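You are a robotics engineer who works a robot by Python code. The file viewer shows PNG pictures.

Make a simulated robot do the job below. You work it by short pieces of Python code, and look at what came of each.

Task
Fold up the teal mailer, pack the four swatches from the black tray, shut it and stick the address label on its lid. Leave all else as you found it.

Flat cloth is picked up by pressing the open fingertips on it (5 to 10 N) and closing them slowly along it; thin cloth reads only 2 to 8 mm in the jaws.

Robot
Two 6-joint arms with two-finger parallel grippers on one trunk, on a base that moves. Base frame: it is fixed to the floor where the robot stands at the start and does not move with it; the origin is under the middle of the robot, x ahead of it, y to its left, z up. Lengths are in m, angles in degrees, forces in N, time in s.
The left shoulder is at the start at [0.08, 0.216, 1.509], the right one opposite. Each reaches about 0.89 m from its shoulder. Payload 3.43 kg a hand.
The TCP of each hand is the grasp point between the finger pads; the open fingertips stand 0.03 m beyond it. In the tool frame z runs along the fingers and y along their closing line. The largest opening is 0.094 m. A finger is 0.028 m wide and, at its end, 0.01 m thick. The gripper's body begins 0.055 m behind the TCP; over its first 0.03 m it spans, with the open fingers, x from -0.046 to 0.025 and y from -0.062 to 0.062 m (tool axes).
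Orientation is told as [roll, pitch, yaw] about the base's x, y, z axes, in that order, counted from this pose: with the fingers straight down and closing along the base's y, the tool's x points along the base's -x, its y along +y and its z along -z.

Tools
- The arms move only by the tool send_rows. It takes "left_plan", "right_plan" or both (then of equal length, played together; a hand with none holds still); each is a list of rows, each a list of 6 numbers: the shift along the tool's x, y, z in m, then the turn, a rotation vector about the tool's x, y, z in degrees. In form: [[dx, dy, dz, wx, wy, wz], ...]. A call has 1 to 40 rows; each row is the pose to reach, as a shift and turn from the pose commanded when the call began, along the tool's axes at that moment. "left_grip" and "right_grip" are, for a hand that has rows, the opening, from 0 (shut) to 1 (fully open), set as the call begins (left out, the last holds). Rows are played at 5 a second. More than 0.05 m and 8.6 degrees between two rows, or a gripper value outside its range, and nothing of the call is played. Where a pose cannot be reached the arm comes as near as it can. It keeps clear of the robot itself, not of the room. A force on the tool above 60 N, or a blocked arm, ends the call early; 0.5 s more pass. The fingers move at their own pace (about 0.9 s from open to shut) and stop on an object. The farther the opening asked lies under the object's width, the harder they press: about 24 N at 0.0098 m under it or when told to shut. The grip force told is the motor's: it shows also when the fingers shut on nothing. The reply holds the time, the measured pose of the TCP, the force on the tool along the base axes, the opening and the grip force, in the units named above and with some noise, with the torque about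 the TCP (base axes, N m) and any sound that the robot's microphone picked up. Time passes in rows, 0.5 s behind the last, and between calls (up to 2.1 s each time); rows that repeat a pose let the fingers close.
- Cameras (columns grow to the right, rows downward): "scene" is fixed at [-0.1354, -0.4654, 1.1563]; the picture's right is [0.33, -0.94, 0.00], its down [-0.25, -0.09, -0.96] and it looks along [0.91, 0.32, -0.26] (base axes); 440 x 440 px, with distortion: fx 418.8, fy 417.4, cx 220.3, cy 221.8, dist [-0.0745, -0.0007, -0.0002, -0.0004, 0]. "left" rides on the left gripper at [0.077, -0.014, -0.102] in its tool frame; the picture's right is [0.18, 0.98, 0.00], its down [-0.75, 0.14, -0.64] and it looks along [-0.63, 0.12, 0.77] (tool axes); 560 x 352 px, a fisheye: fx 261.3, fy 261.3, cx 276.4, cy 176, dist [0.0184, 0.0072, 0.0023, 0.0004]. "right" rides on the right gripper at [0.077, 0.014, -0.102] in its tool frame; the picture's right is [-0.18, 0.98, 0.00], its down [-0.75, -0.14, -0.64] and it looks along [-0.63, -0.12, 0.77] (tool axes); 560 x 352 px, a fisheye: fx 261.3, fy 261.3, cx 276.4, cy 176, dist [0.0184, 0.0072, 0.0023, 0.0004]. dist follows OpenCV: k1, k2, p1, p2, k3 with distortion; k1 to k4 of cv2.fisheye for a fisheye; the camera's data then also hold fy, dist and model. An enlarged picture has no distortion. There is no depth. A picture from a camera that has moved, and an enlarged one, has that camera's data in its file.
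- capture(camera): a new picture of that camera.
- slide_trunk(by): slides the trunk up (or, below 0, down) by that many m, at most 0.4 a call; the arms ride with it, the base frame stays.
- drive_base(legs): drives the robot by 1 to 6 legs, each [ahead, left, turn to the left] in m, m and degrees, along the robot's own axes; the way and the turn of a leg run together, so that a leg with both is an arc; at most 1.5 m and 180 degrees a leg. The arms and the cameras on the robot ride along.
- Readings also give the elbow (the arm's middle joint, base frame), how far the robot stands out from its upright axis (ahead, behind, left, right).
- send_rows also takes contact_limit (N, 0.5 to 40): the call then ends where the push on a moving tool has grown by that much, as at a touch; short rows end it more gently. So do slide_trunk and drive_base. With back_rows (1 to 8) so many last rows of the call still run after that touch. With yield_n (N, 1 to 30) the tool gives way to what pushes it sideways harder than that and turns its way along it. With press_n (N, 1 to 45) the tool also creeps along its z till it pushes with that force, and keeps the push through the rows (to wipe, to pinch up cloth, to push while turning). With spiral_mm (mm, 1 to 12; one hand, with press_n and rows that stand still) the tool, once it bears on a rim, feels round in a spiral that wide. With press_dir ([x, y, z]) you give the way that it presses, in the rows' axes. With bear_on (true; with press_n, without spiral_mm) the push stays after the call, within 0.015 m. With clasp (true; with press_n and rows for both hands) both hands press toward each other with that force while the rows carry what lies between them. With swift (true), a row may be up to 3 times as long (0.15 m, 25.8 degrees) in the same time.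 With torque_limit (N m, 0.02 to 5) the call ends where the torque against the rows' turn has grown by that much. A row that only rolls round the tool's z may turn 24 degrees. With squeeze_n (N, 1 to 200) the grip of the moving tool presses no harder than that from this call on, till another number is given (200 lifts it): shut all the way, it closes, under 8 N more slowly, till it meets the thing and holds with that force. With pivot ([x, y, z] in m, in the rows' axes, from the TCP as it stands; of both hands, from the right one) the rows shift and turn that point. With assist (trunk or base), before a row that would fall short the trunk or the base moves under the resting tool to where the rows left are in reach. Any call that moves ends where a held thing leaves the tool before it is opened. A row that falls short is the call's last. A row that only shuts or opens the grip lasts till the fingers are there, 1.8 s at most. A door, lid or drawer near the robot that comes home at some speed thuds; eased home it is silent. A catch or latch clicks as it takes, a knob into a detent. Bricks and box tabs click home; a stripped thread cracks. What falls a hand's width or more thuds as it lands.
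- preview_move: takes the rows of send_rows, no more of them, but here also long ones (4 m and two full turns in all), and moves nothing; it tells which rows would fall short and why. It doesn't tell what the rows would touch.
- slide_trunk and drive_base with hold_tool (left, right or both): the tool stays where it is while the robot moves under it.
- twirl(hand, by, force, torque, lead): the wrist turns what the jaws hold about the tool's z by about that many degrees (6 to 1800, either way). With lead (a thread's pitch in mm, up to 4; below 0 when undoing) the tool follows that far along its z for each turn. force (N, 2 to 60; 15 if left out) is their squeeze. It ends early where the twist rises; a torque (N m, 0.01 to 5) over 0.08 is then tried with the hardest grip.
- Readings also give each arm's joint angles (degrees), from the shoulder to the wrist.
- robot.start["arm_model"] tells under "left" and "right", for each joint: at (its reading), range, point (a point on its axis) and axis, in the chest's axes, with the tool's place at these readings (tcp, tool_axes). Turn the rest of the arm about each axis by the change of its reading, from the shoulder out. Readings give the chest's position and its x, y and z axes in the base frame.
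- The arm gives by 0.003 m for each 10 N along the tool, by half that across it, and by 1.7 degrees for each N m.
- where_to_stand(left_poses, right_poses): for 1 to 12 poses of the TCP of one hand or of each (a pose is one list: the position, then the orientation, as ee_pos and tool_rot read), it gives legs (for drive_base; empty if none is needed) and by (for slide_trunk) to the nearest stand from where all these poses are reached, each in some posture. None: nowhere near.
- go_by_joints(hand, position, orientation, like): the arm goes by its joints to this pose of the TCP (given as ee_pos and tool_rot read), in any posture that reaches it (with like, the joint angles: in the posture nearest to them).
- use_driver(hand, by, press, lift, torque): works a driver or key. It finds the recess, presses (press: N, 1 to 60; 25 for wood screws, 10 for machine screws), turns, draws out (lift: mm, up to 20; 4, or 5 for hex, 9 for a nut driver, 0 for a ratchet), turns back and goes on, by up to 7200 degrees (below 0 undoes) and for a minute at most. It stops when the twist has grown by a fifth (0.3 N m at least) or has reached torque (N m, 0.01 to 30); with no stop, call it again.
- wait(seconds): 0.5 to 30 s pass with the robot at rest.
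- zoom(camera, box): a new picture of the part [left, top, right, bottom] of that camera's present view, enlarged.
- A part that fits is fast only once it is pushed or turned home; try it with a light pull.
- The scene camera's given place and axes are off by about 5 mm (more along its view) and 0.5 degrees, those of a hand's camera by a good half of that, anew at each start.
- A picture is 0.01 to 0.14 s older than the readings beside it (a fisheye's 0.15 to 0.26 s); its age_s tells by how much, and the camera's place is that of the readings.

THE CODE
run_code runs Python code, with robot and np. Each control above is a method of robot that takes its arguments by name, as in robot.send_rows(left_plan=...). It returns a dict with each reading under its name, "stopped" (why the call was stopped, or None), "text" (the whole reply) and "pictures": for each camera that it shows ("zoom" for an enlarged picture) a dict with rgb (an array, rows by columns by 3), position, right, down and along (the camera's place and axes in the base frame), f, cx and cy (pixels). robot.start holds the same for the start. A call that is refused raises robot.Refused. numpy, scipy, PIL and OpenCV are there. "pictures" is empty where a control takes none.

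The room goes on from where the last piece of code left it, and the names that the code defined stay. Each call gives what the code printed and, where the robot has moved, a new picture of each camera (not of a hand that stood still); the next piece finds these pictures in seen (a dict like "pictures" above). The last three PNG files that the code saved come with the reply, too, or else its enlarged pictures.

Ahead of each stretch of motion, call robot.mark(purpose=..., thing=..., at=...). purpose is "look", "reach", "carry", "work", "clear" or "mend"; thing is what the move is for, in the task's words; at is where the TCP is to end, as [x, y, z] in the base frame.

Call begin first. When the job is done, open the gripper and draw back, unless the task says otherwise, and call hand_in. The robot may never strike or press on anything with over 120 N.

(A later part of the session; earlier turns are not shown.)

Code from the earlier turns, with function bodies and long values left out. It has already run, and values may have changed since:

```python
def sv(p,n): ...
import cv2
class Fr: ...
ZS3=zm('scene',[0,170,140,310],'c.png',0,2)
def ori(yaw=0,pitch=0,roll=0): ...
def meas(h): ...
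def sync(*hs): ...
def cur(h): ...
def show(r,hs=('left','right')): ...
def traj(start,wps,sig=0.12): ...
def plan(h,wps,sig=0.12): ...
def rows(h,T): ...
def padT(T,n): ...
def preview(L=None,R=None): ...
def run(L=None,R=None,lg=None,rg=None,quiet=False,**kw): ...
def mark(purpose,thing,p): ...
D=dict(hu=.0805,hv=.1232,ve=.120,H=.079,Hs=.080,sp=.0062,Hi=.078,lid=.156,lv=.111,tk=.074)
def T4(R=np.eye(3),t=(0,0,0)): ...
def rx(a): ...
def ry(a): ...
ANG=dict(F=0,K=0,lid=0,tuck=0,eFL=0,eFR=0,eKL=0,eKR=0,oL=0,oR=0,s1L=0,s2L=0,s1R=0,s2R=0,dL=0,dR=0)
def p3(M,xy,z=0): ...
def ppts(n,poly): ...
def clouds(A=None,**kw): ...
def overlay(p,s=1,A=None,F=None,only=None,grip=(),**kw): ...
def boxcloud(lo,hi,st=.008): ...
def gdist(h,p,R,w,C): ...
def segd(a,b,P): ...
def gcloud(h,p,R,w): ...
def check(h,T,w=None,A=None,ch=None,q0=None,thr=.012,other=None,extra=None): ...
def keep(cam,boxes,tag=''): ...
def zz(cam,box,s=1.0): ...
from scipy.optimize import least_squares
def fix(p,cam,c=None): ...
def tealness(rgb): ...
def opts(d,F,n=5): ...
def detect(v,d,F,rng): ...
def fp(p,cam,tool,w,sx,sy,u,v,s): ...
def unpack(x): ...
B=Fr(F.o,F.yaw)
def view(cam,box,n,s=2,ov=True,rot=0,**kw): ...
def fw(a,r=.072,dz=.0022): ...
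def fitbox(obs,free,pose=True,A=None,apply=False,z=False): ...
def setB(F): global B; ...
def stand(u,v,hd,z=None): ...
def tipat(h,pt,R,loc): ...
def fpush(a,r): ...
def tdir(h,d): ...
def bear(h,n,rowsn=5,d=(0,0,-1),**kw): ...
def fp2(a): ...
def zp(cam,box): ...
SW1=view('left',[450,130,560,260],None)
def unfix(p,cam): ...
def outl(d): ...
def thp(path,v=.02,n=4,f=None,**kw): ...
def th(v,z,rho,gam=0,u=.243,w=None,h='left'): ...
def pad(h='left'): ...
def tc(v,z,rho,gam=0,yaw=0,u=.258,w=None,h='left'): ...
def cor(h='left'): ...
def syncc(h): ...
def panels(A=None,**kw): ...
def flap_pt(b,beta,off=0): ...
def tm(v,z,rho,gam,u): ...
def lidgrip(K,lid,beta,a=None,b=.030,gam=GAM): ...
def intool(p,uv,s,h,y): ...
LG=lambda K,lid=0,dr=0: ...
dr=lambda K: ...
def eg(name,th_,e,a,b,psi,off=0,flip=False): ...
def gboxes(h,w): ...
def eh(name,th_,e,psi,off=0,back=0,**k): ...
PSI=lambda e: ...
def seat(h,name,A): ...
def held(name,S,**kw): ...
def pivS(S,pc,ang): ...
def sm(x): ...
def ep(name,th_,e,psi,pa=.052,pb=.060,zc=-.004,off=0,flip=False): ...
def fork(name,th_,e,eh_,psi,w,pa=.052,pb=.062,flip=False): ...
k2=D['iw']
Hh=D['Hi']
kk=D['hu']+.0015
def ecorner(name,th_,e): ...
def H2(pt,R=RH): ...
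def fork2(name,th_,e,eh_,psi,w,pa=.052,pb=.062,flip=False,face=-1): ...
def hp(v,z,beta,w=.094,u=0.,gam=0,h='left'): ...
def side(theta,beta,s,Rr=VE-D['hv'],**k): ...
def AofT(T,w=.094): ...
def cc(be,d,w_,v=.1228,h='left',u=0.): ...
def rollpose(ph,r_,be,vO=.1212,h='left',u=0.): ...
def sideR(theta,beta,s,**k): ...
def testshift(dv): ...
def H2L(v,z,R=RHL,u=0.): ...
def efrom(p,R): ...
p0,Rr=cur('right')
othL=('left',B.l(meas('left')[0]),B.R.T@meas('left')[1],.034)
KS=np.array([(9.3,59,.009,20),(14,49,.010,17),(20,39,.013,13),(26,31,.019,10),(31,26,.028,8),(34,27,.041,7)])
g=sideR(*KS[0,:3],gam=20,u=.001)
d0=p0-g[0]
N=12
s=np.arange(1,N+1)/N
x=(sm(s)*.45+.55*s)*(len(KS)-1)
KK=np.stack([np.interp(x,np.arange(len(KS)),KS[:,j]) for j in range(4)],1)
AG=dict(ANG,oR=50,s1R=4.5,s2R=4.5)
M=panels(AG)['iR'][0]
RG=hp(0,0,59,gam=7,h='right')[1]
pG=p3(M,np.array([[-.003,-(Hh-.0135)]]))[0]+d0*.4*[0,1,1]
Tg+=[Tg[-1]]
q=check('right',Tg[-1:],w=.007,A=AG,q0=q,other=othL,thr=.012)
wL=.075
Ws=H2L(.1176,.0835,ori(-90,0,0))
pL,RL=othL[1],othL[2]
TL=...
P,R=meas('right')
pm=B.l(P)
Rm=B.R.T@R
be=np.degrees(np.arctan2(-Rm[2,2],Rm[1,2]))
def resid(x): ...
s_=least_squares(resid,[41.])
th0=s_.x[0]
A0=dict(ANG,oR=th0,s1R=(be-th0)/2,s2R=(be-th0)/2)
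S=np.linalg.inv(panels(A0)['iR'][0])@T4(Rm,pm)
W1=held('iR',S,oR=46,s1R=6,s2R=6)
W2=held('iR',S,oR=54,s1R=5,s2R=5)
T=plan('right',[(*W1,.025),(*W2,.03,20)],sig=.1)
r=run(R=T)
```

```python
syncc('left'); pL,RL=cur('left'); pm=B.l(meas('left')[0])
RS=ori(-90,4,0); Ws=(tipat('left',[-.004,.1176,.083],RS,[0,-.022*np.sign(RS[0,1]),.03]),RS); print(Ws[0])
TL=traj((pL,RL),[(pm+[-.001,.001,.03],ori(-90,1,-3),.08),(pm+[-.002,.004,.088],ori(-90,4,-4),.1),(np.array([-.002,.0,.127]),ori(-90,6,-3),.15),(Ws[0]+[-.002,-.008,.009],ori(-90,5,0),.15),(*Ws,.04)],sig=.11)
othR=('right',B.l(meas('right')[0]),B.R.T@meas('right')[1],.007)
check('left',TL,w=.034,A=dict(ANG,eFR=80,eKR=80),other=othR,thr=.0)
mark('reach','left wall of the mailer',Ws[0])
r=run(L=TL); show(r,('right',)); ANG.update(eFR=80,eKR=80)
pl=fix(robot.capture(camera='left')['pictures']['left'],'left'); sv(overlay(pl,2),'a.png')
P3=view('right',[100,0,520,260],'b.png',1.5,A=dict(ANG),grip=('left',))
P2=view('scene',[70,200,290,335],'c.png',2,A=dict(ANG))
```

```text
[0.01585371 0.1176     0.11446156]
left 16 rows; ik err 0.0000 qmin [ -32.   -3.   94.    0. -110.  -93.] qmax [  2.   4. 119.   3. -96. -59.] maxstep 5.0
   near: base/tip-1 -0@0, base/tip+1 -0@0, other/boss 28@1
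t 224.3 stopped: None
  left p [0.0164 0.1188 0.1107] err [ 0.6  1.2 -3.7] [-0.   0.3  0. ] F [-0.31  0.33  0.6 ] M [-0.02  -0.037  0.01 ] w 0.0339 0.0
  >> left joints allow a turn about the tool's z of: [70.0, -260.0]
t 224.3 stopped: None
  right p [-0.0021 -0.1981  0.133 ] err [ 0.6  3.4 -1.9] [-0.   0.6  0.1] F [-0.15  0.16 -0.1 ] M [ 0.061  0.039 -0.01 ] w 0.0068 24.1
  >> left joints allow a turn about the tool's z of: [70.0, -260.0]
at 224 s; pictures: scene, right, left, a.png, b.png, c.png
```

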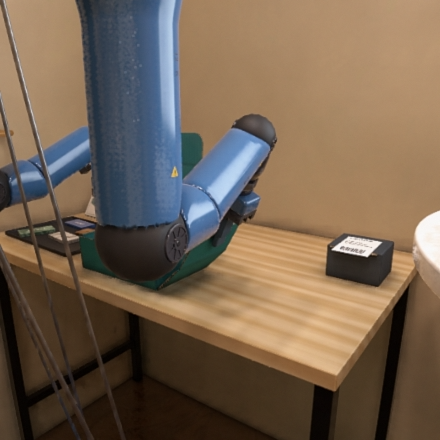

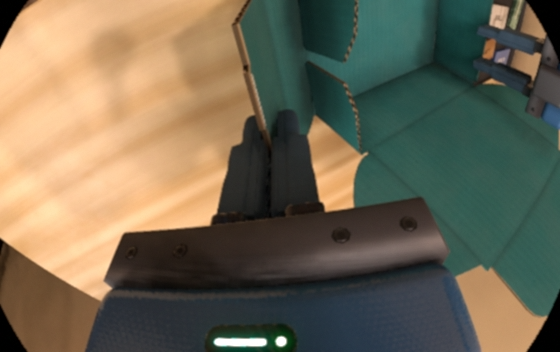

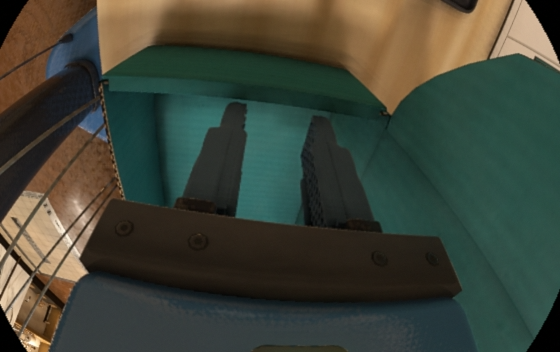

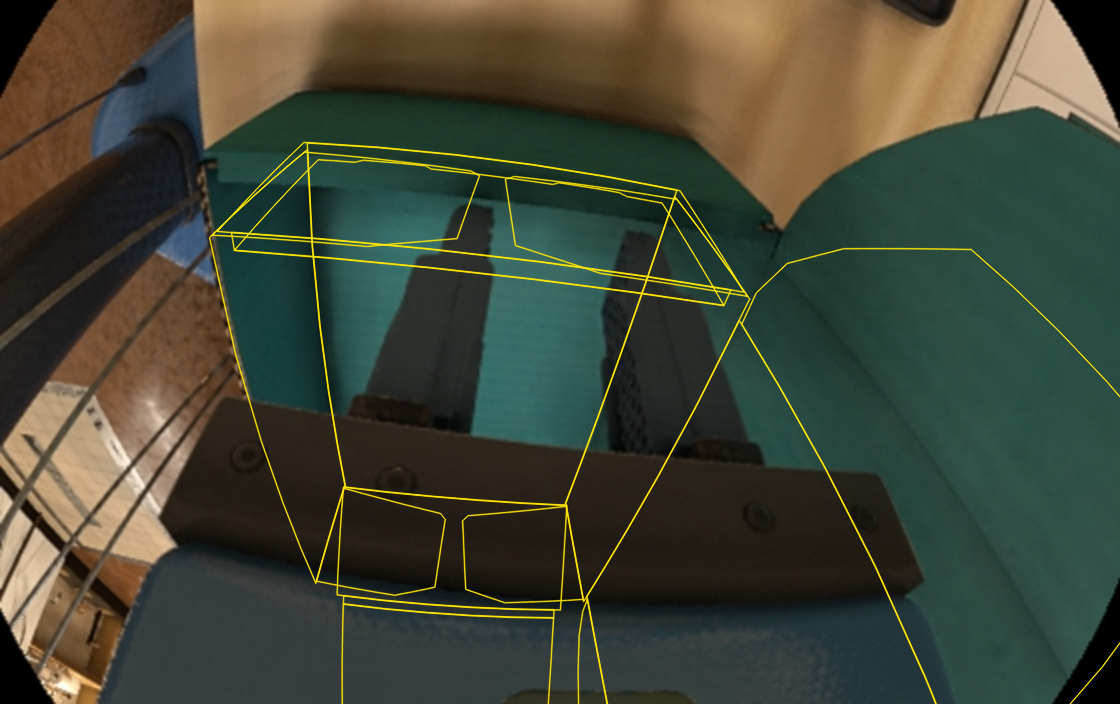

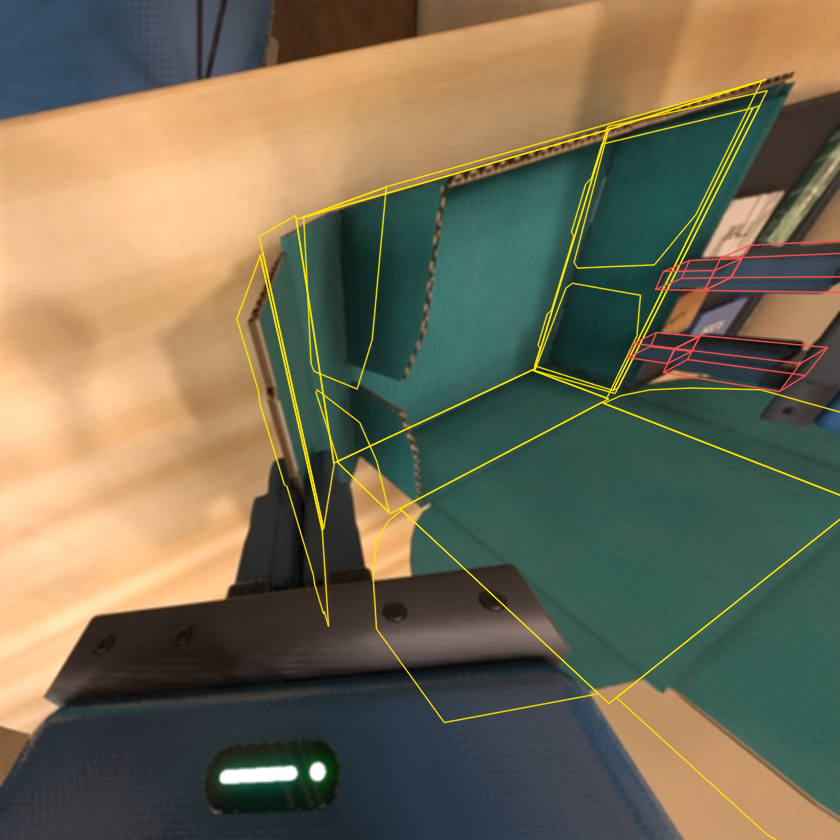

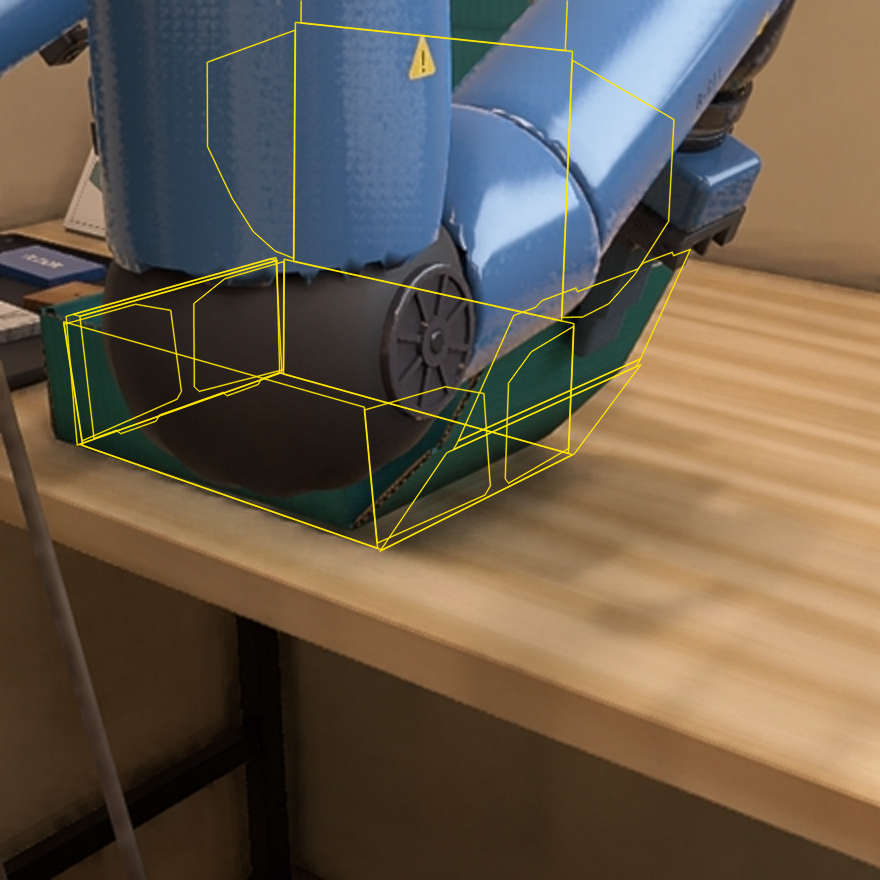

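```python
P1=view('scene',[140,225,250,305],'a.png',2,ov=False)
P2=view('scene',[72,215,132,285],'c.png',1.5,ov=False)
P3=view('right',[200,0,420,200],'b.png',2,ov=False)
```

```text
at 224 s; pictures: a.png, c.png, b.png
```

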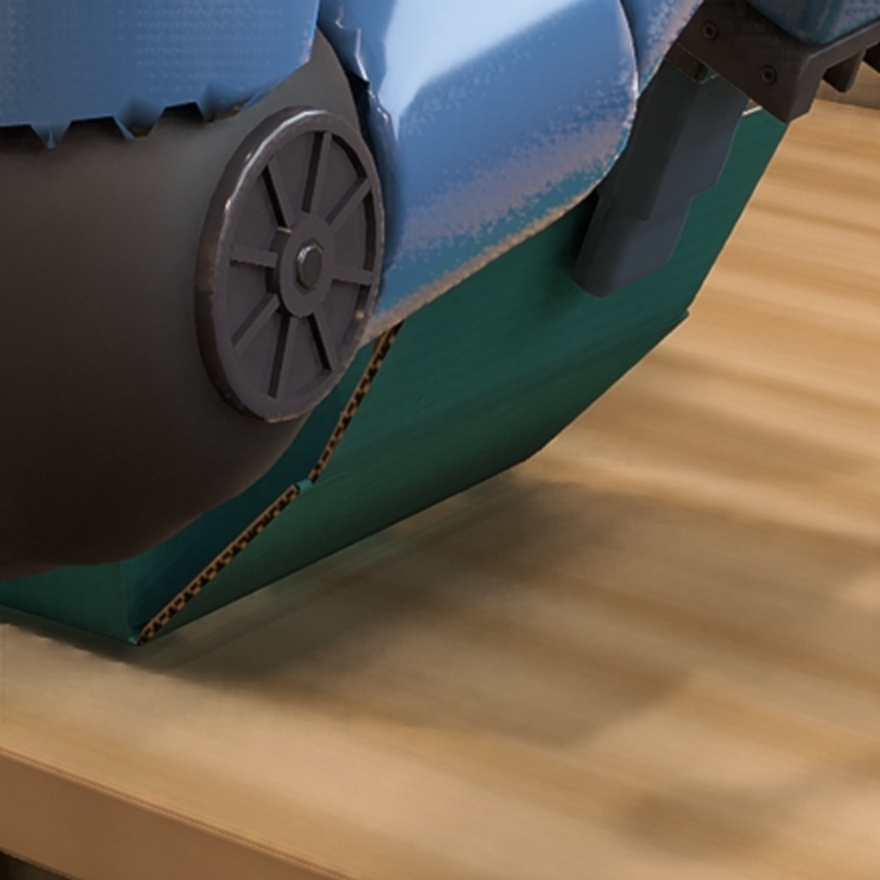

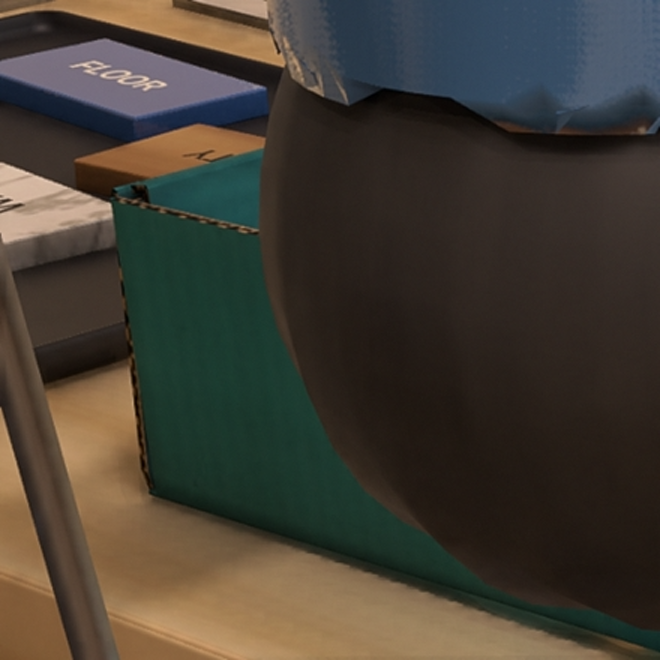

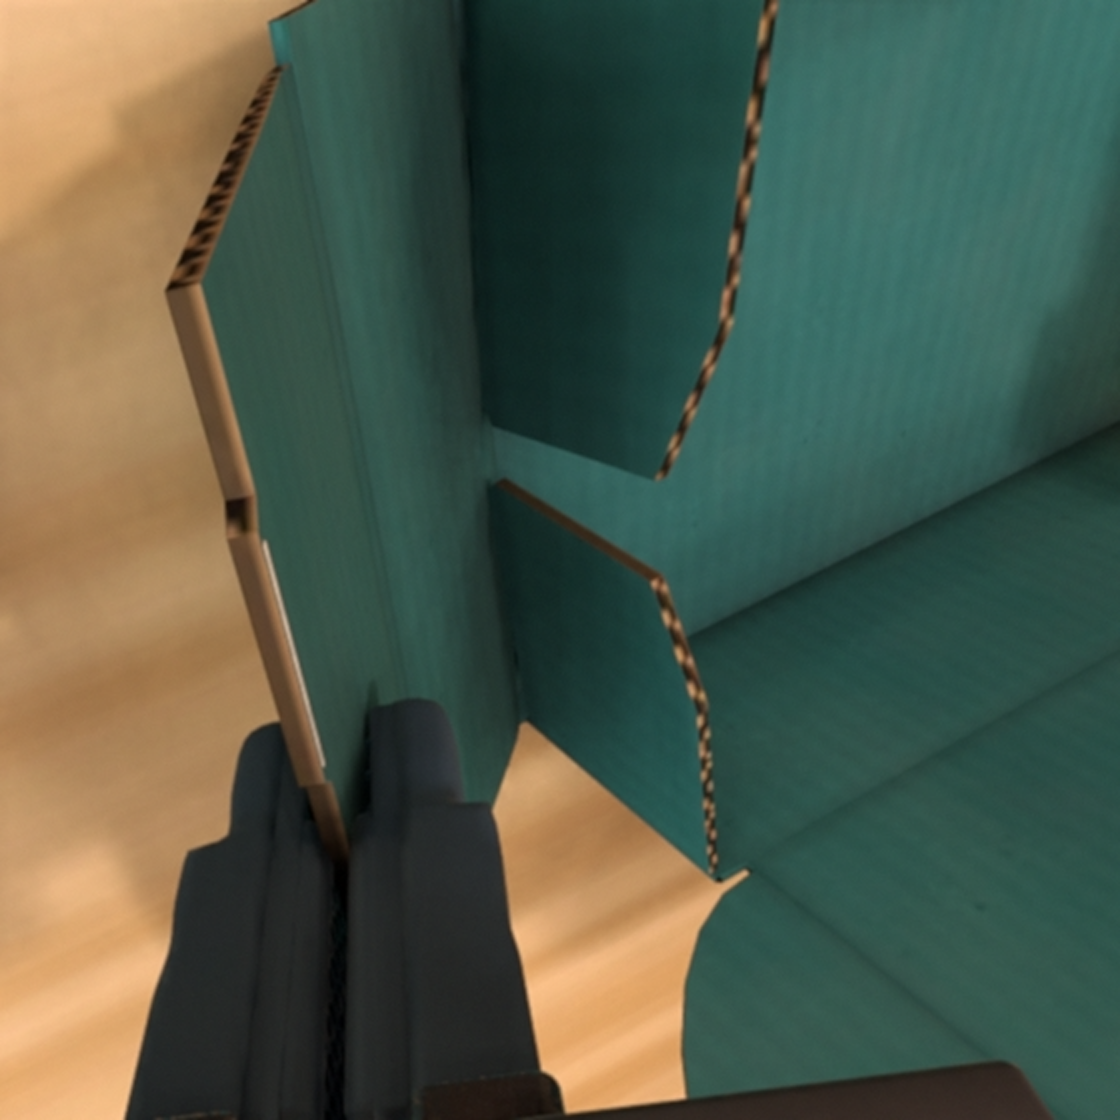

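```python
setB(Fr(B.w([0,.02,0]),B.yaw))
A1=dict(ANG,oR=44,s1R=16,s2R=5,rv=.1207,roll=-1.5,eFR=82,eKR=82)
obs=[(P1,2,'oR',(-kk,-.001),(142,640)),(P1,2,'oR',(-kk,-D['Hs']),(300,487)),(P1,2,'oR',(kk,-D['Hs']),(688,314)),(P1,2,'oR',(kk,-.001),(527,459)),
     (P2,1.5,'F',(-D['H'],D['ve']),(116,199)),(P2,1.5,'F',(0,D['ve']),(153,491)),
     (P3,2,'iR',(-k2,-Hh),(184,287)),(P3,2,'oR',(-kk,-D['Hs']),(274,21)),(P3,2,'eFR',(-.0598,-.0745),(660,479)),(P3,2,'eKR',(.0598,-.0745),(658,580)),(P3,2,'K',(D['H'],-D['ve']),(717,878)),(P3,2,'K',(0,-D['ve']),(524,720)),
     (pl,2,'oL',(-kk,0),(300,92)),(pl,2,'oL',(kk,0),(694,138)),(pl,2,'F',(-D['H'],D['ve']),(203,163))]
F_,A_=fitbox(obs,['oR','s1R','roll','eFR','eKR'],A=A1,apply=True)
print(B.o,B.yaw,B.l(meas('left')[0]),B.l(meas('right')[0]))
```

```text
shift [1.5 2.2] yaw 0.67 {'oR': np.float64(43.1), 's1R': np.float64(10.4), 'roll': np.float64(-1.1), 'eFR': np.float64(83.1), 'eKR': np.float64(82.8)} res [-0.4  0.5  0.5  0.7 -0.4 -0.3  0.3 -1.7 -1.3  0.3  1.5 -0.4  0.2  0.7  0.5  0.7 -0.1 -0.6 -0.4 -0.7 -0.2 -1.   1.2 -0.9  1.   0.   0.7  1.4 -1.3  1. ]
[0.66380679 0.01091126 0.79997018] -16.04204437948751 [0.01608375 0.09638675 0.11072982] [-0.00607411 -0.22026718  0.13302982]
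at 224 s; pictures: none, as the robot has not moved
```

```python
sync('left'); pL,RL=cur('left')
RS=ori(-90,4,0); Ws=(tipat('left',[-.004,.1172,.0825],RS,[0,-.022*np.sign(RS[0,1]),.03]),RS)
TL=plan('left',[(pL+[0,.001,.009],RS,.04),(Ws[0]+[0,-.002,.005],RS,.05),(*Ws,.03)],sig=.07)
mark('reach','left wall of the mailer',Ws[0])
r=run(L=TL)
r=bear('left',14,4)
othL=('left',B.l(meas('left')[0]),B.R.T@meas('left')[1],.034)
sync('right'); p0,Rr=cur('right'); O0=p0+Rr@[0,-.0034,.03]; be0=np.degrees(np.arctan2(-Rr[2,2],Rr[1,2]))
r0=np.hypot(-O0[1]-.1207,O0[2]-.0015); th0=np.degrees(np.arctan2(O0[2]-.0015,-O0[1]-.1207)); print(O0,be0,r0,th0)
T=[];ts=np.arange(1,10)*.2
for t_ in ts:
    w_=min(.094,.007+.1*max(0,t_-.05)); be=np.interp(t_,[.3,1.8],[be0,17]); a=np.radians(np.interp(t_,[0,1.8],[th0,66])); r_=np.interp(t_,[.4,1.8],[r0,.110])
    T.append(hp(.1207+r_*np.cos(a),.0015+r_*np.sin(a),be,w_,u=np.interp(t_,[.3,1.8],[O0[0],0]),gam=np.interp(t_,[.3,1.8],[7,5]),h='right'))
k_=dict(u=0.,h='right')
W=[(*sideR(79,4,.062,gam=2),.06,25),(*hp(.1255,.088,-4,**k_),.06,25),(*hp(.1228,.072,-5,**k_),.05,25),(*hp(.1230,.058,-4,**k_),.05,25),
   (*hp(.1234,.044,8,**k_),.05,28),(*hp(.1234,.038,23,**k_),.05,28),(*hp(.1232,.034,38,**k_),.05,28),(*hp(.123,.031,50,**k_),.05,28)]
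T2=traj(T[-1],W,sig=.1)
print(np.array([t_[0] for t_ in T]).round(4))
q=check('right',T+T2,w=.094,A=dict(ANG,oR=90,roll=0),other=othL,thr=-1)
preview(R=T+T2)
for i,(p,R) in enumerate(T2): print(i,(p+R@[0,-.047,.03]).round(4),(p+R@[0,.047,.03]).round(4))
P3=view('right',[100,0,520,260],'b.png',1.5,A=dict(ANG),grip=('left',))
```

```text
t 225.6 stopped: None
  left p [0.0163 0.1181 0.1137] err [ 0.4  0.9 -0.2] [ 0.2  0.1 -0.2] F [-0.21 -0.37  0.4 ] M [-0.01  -0.003  0.   ] w 0.0339 0.1
  >> left joints allow a turn about the tool's z of: [70.0, -260.0]
t 226.6 stopped: None
  left p [0.0159 0.1178 0.1118] err [ 0.   0.6 -2.1] [ 0.2  0.3 -0.2] F [-0.62  0.34 13.  ] M [-0.035  0.302 -0.04 ] w 0.0339 0.0
  >> left joints allow a turn about the tool's z of: [70.0, -260.0]
[-0.00392905 -0.2110409   0.10407718] 64.02186236873428 0.13668780345647719 48.62925584529561
[[-0.0076 -0.2107  0.1386]
 [-0.0073 -0.2001  0.1462]
 [-0.0066 -0.19    0.1518]
 [-0.0059 -0.1814  0.1585]
 [-0.0053 -0.1772  0.1629]
 [-0.0046 -0.1777  0.1625]
 [-0.0039 -0.1785  0.1611]
 [-0.0033 -0.1793  0.1588]
 [-0.0026 -0.1803  0.1557]]
right 28 rows; ik err 0.0000 qmin [ -19.   -8.   72.   24. -101.  -18.] qmax [  5.  -0. 122.  94. -83.  21.] maxstep 7.0
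   near: 
preview 28 every row is in reach
0 [ 0.     -0.1622  0.1012] [-0.     -0.1374  0.1918]
1 [ 0.0001 -0.1541  0.0993] [-0.0001 -0.136   0.1916]
2 [ 0.     -0.1451  0.0975] [-0.     -0.1347  0.1909]
3 [ 0.     -0.1362  0.094 ] [-0.     -0.1335  0.188 ]
4 [ 0.     -0.1281  0.0885] [-0.     -0.1323  0.1824]
5 [ 0.     -0.1243  0.0805] [-0.     -0.1316  0.1742]
6 [ 0.     -0.1231  0.0711] [-0.     -0.1308  0.1648]
7 [ 0.     -0.1229  0.0614] [ 0.     -0.1292  0.1552]
8 [ 0.     -0.123   0.0535] [ 0.     -0.1232  0.1475]
9 [ 0.     -0.1232  0.0472] [ 0.     -0.1147  0.1408]
10 [ 0.     -0.1233  0.0428] [ 0.     -0.106   0.1352]
11 [ 0.     -0.1233  0.0403] [ 0.     -0.0973  0.1307]
12 [ 0.     -0.1233  0.0384] [ 0.     -0.0889  0.1258]
13 [ 0.     -0.1233  0.0366] [ 0.     -0.0808  0.1204]
14 [ 0.     -0.1233  0.0351] [ 0.     -0.073   0.1145]
15 [ 0.     -0.1232  0.0338] [ 0.     -0.0656  0.1081]
16 [ 0.     -0.1232  0.0324] [ 0.     -0.0588  0.1009]
17 [ 0.     -0.1231  0.0313] [ 0.     -0.0531  0.0941]
18 [ 0.    -0.123  0.031] [ 0.     -0.051   0.0914]
at 227 s; pictures: scene, left, b.png
```

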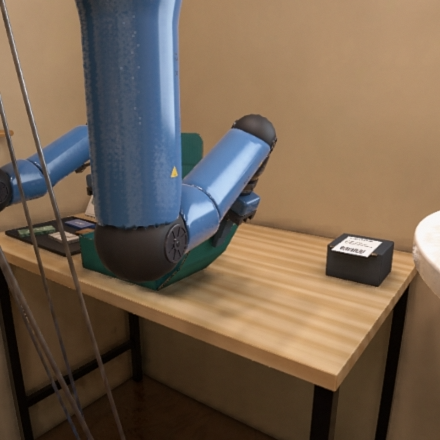

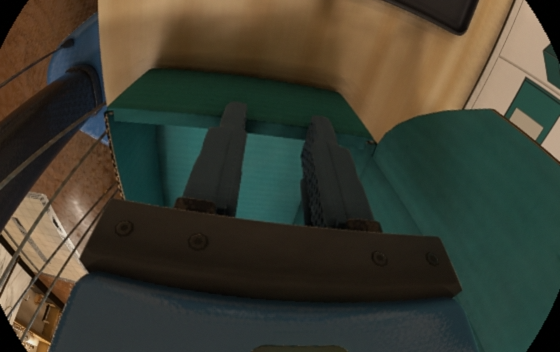

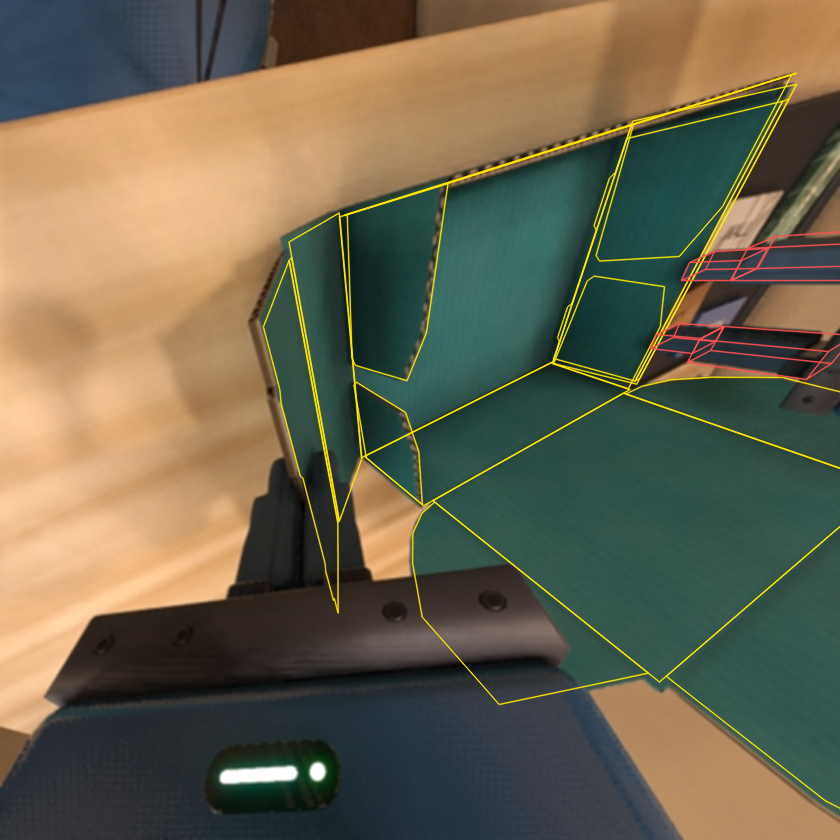

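```python
mark('work','right side of the mailer',T2[-1][0])
r=run(R=T+T2[:10],rg=1); show(r,('left',)); ANG.update(oR=89,s1R=4,s2R=2,roll=0,eFR=89,eKR=89); Trest=T2[10:]
pr=fix(robot.capture(camera='right')['pictures']['right'],'right'); sv(overlay(pr,2,only=['oR','sR','iR','dR','lid']),'b.png')
P2=view('scene',[70,180,290,335],'c.png',2,A=dict(ANG))
```

```text
t 230.8 stopped: None
  right p [-0.0002 -0.1502  0.0962] err [-0.2 -1.4 -0.5] [ 0.4 -0.1 -0.2] F [-0.95 -1.42  0.2 ] M [ 0.004  0.022 -0.02 ] w 0.0936 0.1
  >> right joints allow a turn about the tool's z of: [180.0, -150.0]
t 230.8 stopped: None
  left p [0.0165 0.1153 0.1124] err [ 0.6 -2.4  0.6] [-0.2  0.   0.1] F [-0.05 -1.26 14.1 ] M [-0.101  0.314  0.04 ] w 0.0334 0.0
  >> right joints allow a turn about the tool's z of: [180.0, -150.0]
at 231 s; pictures: scene, right, b.png, c.png
```

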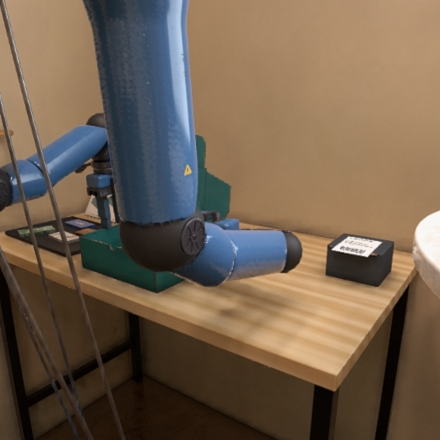

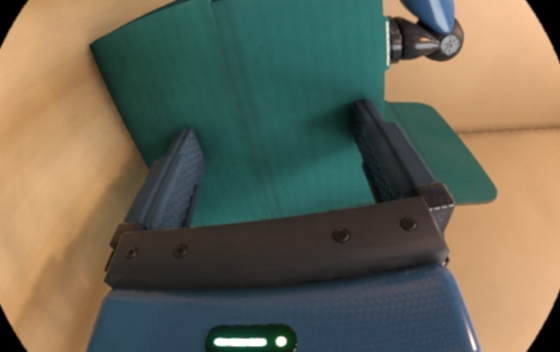

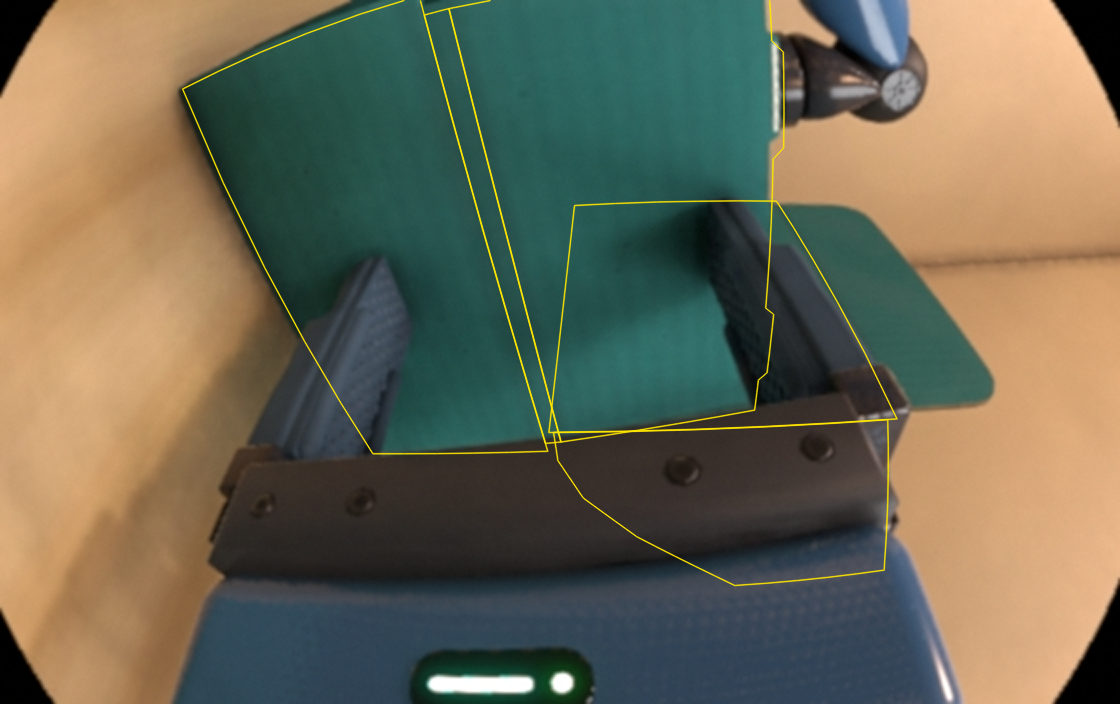

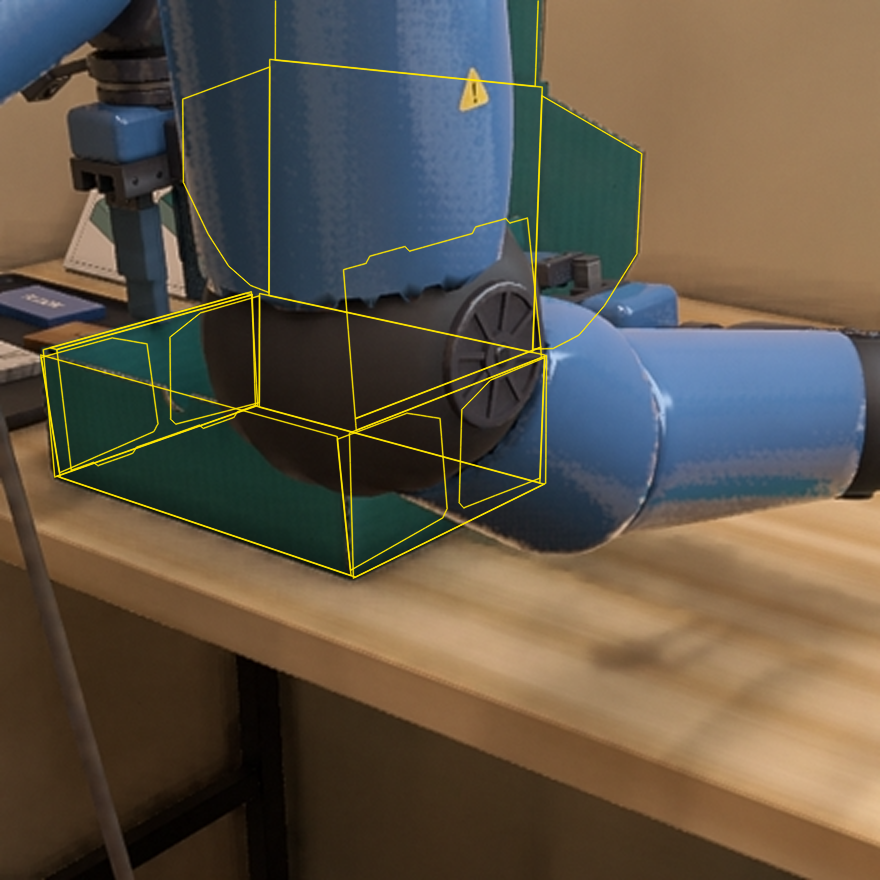

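```python
r=run(R=Trest); print(pad('right'))
phs=np.linspace(82,163,300); rs=np.interp(phs,[82,110,163],[.0645,.062,.0625]); bs=np.interp(phs,[82,100,120,140,163],[50,62,76,83,88])
vO=np.interp(bs,[50,82,88.5],[.1226,.1218,.1228])
PW=[rollpose(a,b,c,d,h='right') for a,b,c,d in zip(phs,rs,bs,vO)]; ws=np.array([x[1] for x in PW]); print(ws[0],PW[0][0][0],cur('right')[0])
wt=np.arange(.0925,ws[-1],-.0026); ii=[int(np.argmin(abs(ws-x))) for x in wt]; TR=[PW[i][0] for i in ii]; print(len(TR),ws[-1],np.round(bs[ii]))
mark('work','right inner wall of the mailer',TR[-1][0])
if not r['stopped']:
    r=run(R=TR,rg=.11,squeeze_n=6.5); show(r,('left',)); print(pad('right'),wt[-1])
P3=view('right',[130,0,410,200],'a.png',1.5,A=dict(ANG,oR=90,s1R=90,s2R=72),only=['oR','sR','iR','F'],grip=('right',))
```

```text
t 233.1 stopped: None
  right p [ 0.0005 -0.1066  0.085 ] err [ 0.5 -0.4  0.8] [-0.2  0.  -0.2] F [-0.65 -2.79  0.9 ] M [-0.074 -0.032  0.06 ] w 0.094 1.5
  >> right joints allow a turn about the tool's z of: [150.0, -190.0]
[ 0.00043202 -0.12353728  0.03189616]
0.09373177304309385 [ 0.         -0.10598228  0.08232832] [-0.         -0.10627954  0.08419235]
26 0.02689084202062222 [51. 53. 55. 57. 59. 62. 64. 66. 68. 70. 73. 75. 77. 78. 79. 81. 82. 83. 84. 84. 85. 86. 86. 87. 87. 88.]
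t 238.7 stopped: None
  right p [-0.0001 -0.1103  0.0508] err [-0.1 -0.2  0.8] [ 0.1 -0.2 -0.1] F [ 1.05 -0.74  0.9 ] M [ 0.059 -0.025 -0.06 ] w 0.0306 1.5
  >> right joints allow a turn about the tool's z of: [130.0, -200.0]
t 238.7 stopped: None
  left p [0.0165 0.1158 0.1124] err [ 0.7 -2.   0.6] [-0.1  0.1  0. ] F [-0.2 -1.1 12.9] M [-0.094  0.327  0.   ] w 0.0339 0.0
  >> right joints allow a turn about the tool's z of: [130.0, -200.0]
[-0.00002711 -0.12447824  0.02026479] 0.027499999999999872
at 239 s; pictures: scene, right, a.png
```

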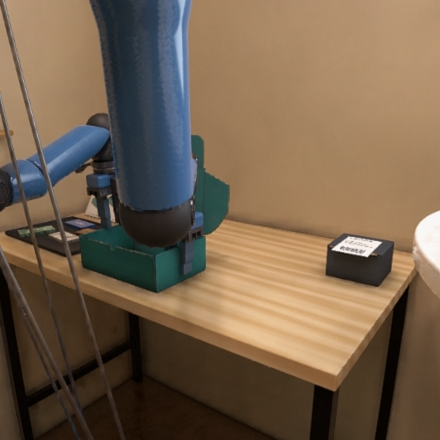

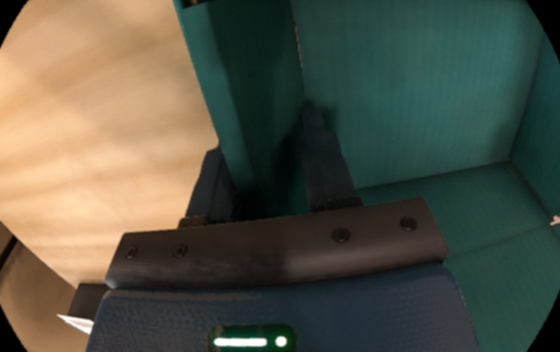

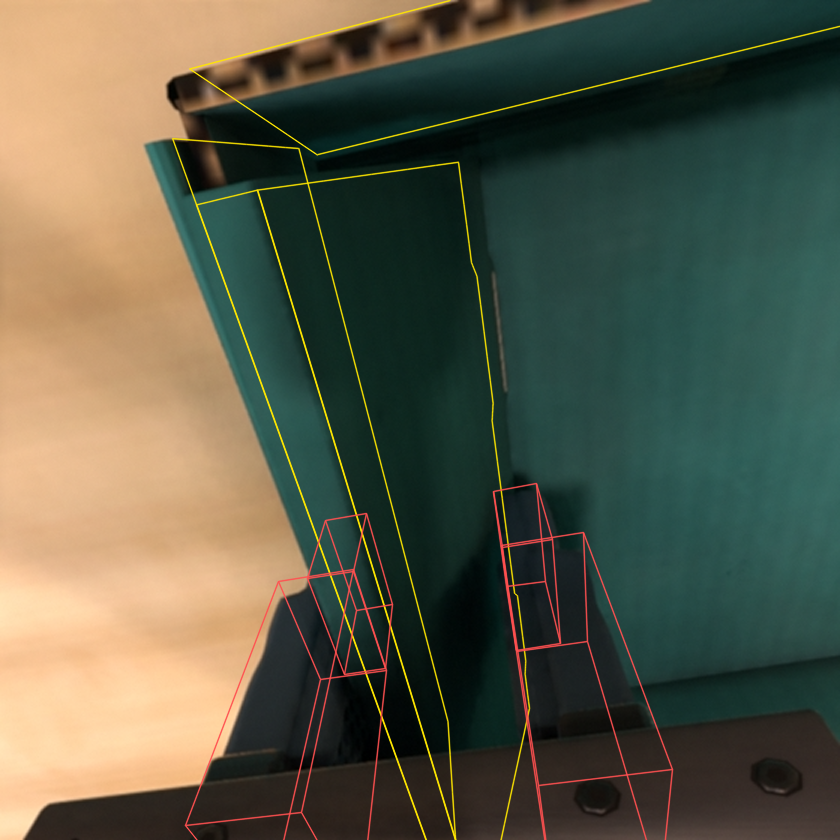

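```python
sync('right'); p0,Rr=cur('right')
T=[(np.array([0,v,z]),ori(0,0,ro)) for v,z,ro in ((-.1150,.0505,.5),(-.1168,.0512,-1.2),(-.1172,.0522,-3),(-.1176,.053,-5),(-.1180,.0533,-6.8),(-.1180,.0533,-6.8))]
r=run(R=T,rg=0,squeeze_n=200); show(r,('left',)); print(pad('right'))
P3=view('right',[210,0,340,130],'a.png',1.5,ov=False); sv(np.clip(cv2.resize(P3['rgb'],None,fx=1.5,fy=1.5).astype(float)*1.8,0,255).astype(np.uint8),'a.png')
```

```text
t 240.5 stopped: None
  right p [ 0.0004 -0.1174  0.0549] err [0.4 0.6 1.6] [ 1.6  0.1 -0.2] F [ 0.46 -4.13  5.  ] M [ 1.001 -0.045 -0.13 ] w 0.0153 24.0
  >> right joints allow a turn about the tool's z of: [130.0, -210.0]
t 240.5 stopped: None
  left p [0.016  0.1168 0.1113] err [ 0.2 -1.  -0.5] [ 0.1 -0.1 -0.1] F [-0.07 -0.12 13.8 ] M [-0.035  0.302  0.01 ] w 0.0339 0.0
  >> right joints allow a turn about the tool's z of: [130.0, -210.0]
[ 0.00036234 -0.12769656  0.02574668]
at 241 s; pictures: scene, right, a.png
```

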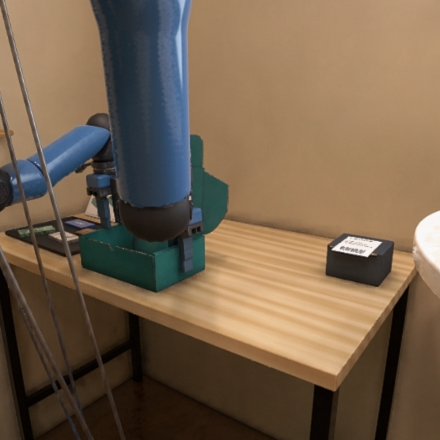

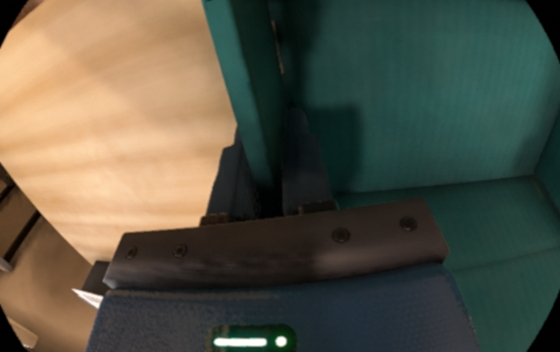

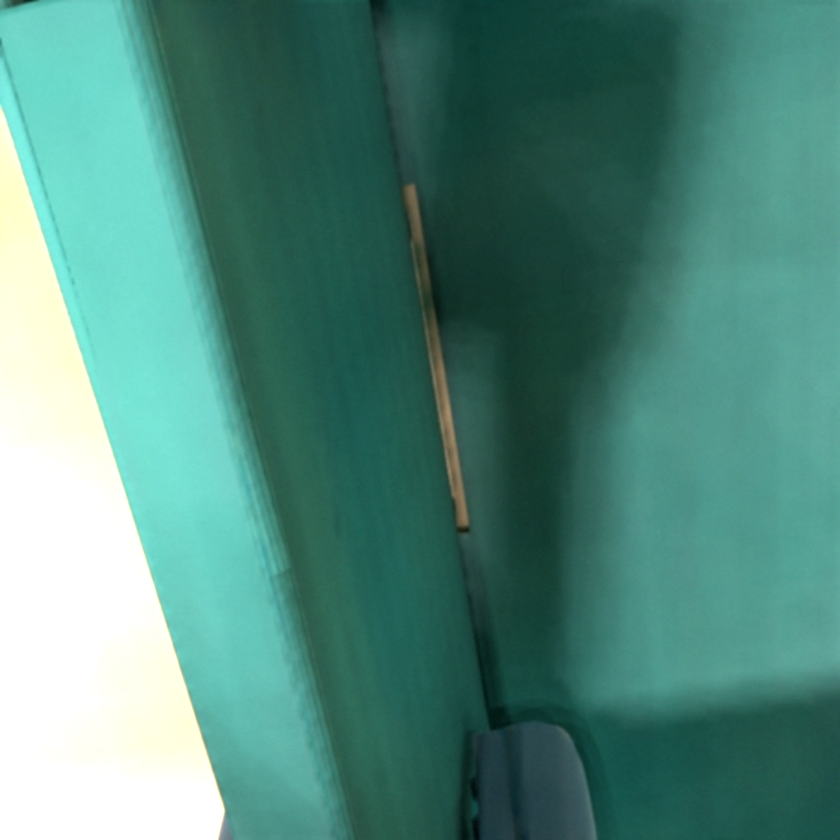

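```python
p0,Rr=cur('right')
T=[(p0+np.array([0,0,-z]),Rr) for z in (.003,.006,.008,.010,.010)]
r=run(R=T,squeeze_n=10); show(r,('left',)); print(pad('right'))
P3=view('right',[210,0,340,130],'a.png',1.5,ov=False); sv(np.clip(cv2.resize(P3['rgb'],None,fx=1.5,fy=1.5).astype(float)*1.8,0,255).astype(np.uint8),'a.png')
```

```text
t 241.9 stopped: None
  right p [ 0.0004 -0.1173  0.0466] err [0.4 0.7 3.3] [0.9 0.  0.1] F [-1.85 -3.34 11.3 ] M [ 0.514 -0.05  -0.02 ] w 0.017 8.7
  >> right joints allow a turn about the tool's z of: [130.0, -210.0]
  >> heard: click, click
t 241.9 stopped: None
  left p [0.016  0.1168 0.1113] err [ 0.2 -1.  -0.5] [ 0.1 -0.1 -0.1] F [-0.43 -0.33 12.7 ] M [-0.014  0.266  0.01 ] w 0.0338 0.0
  >> right joints allow a turn about the tool's z of: [130.0, -210.0]
  >> heard: click, click
[ 0.00044275 -0.12880185  0.01766248]
at 242 s; pictures: scene, right, a.png
```

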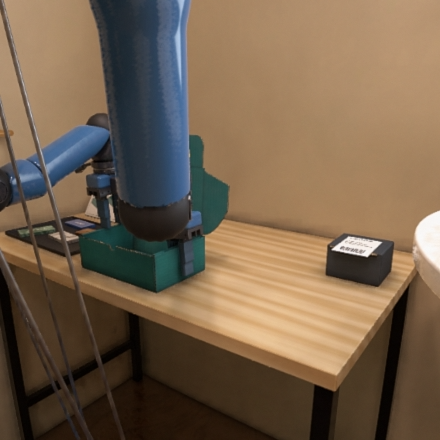

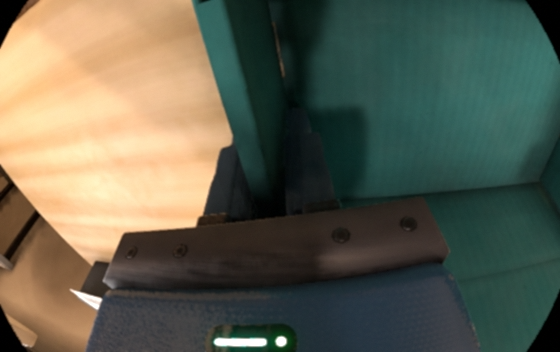

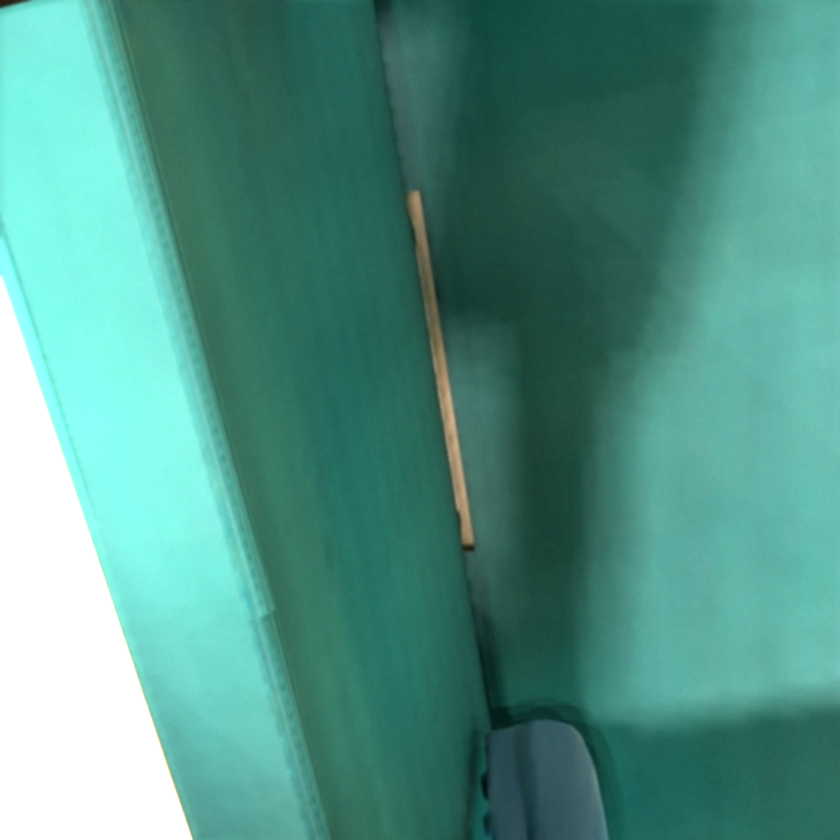

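```python
ANG.update(oR=90,s1R=90,s2R=90,eFR=90,eKR=90)
PT=view('scene',[5,205,105,265],'a.png',2.5,ov=False)
print(type(SW1),SW1['rgb'].shape,SW1['position'],ZS3['rgb'].shape,ZS3['position'])
sv(cv2.resize(SW1['rgb'],None,fx=2,fy=2,interpolation=cv2.INTER_CUBIC),'b.png'); sv(cv2.resize(ZS3['rgb'],None,fx=2,fy=2,interpolation=cv2.INTER_CUBIC),'c.png')
```

```text
<class 'dict'> (560, 560, 3) [ 0.5137815  -0.10300315  1.01646693] (440, 440, 3) [-0.1354 -0.4654  1.1563]
at 242 s; pictures: a.png, b.png, c.png
```

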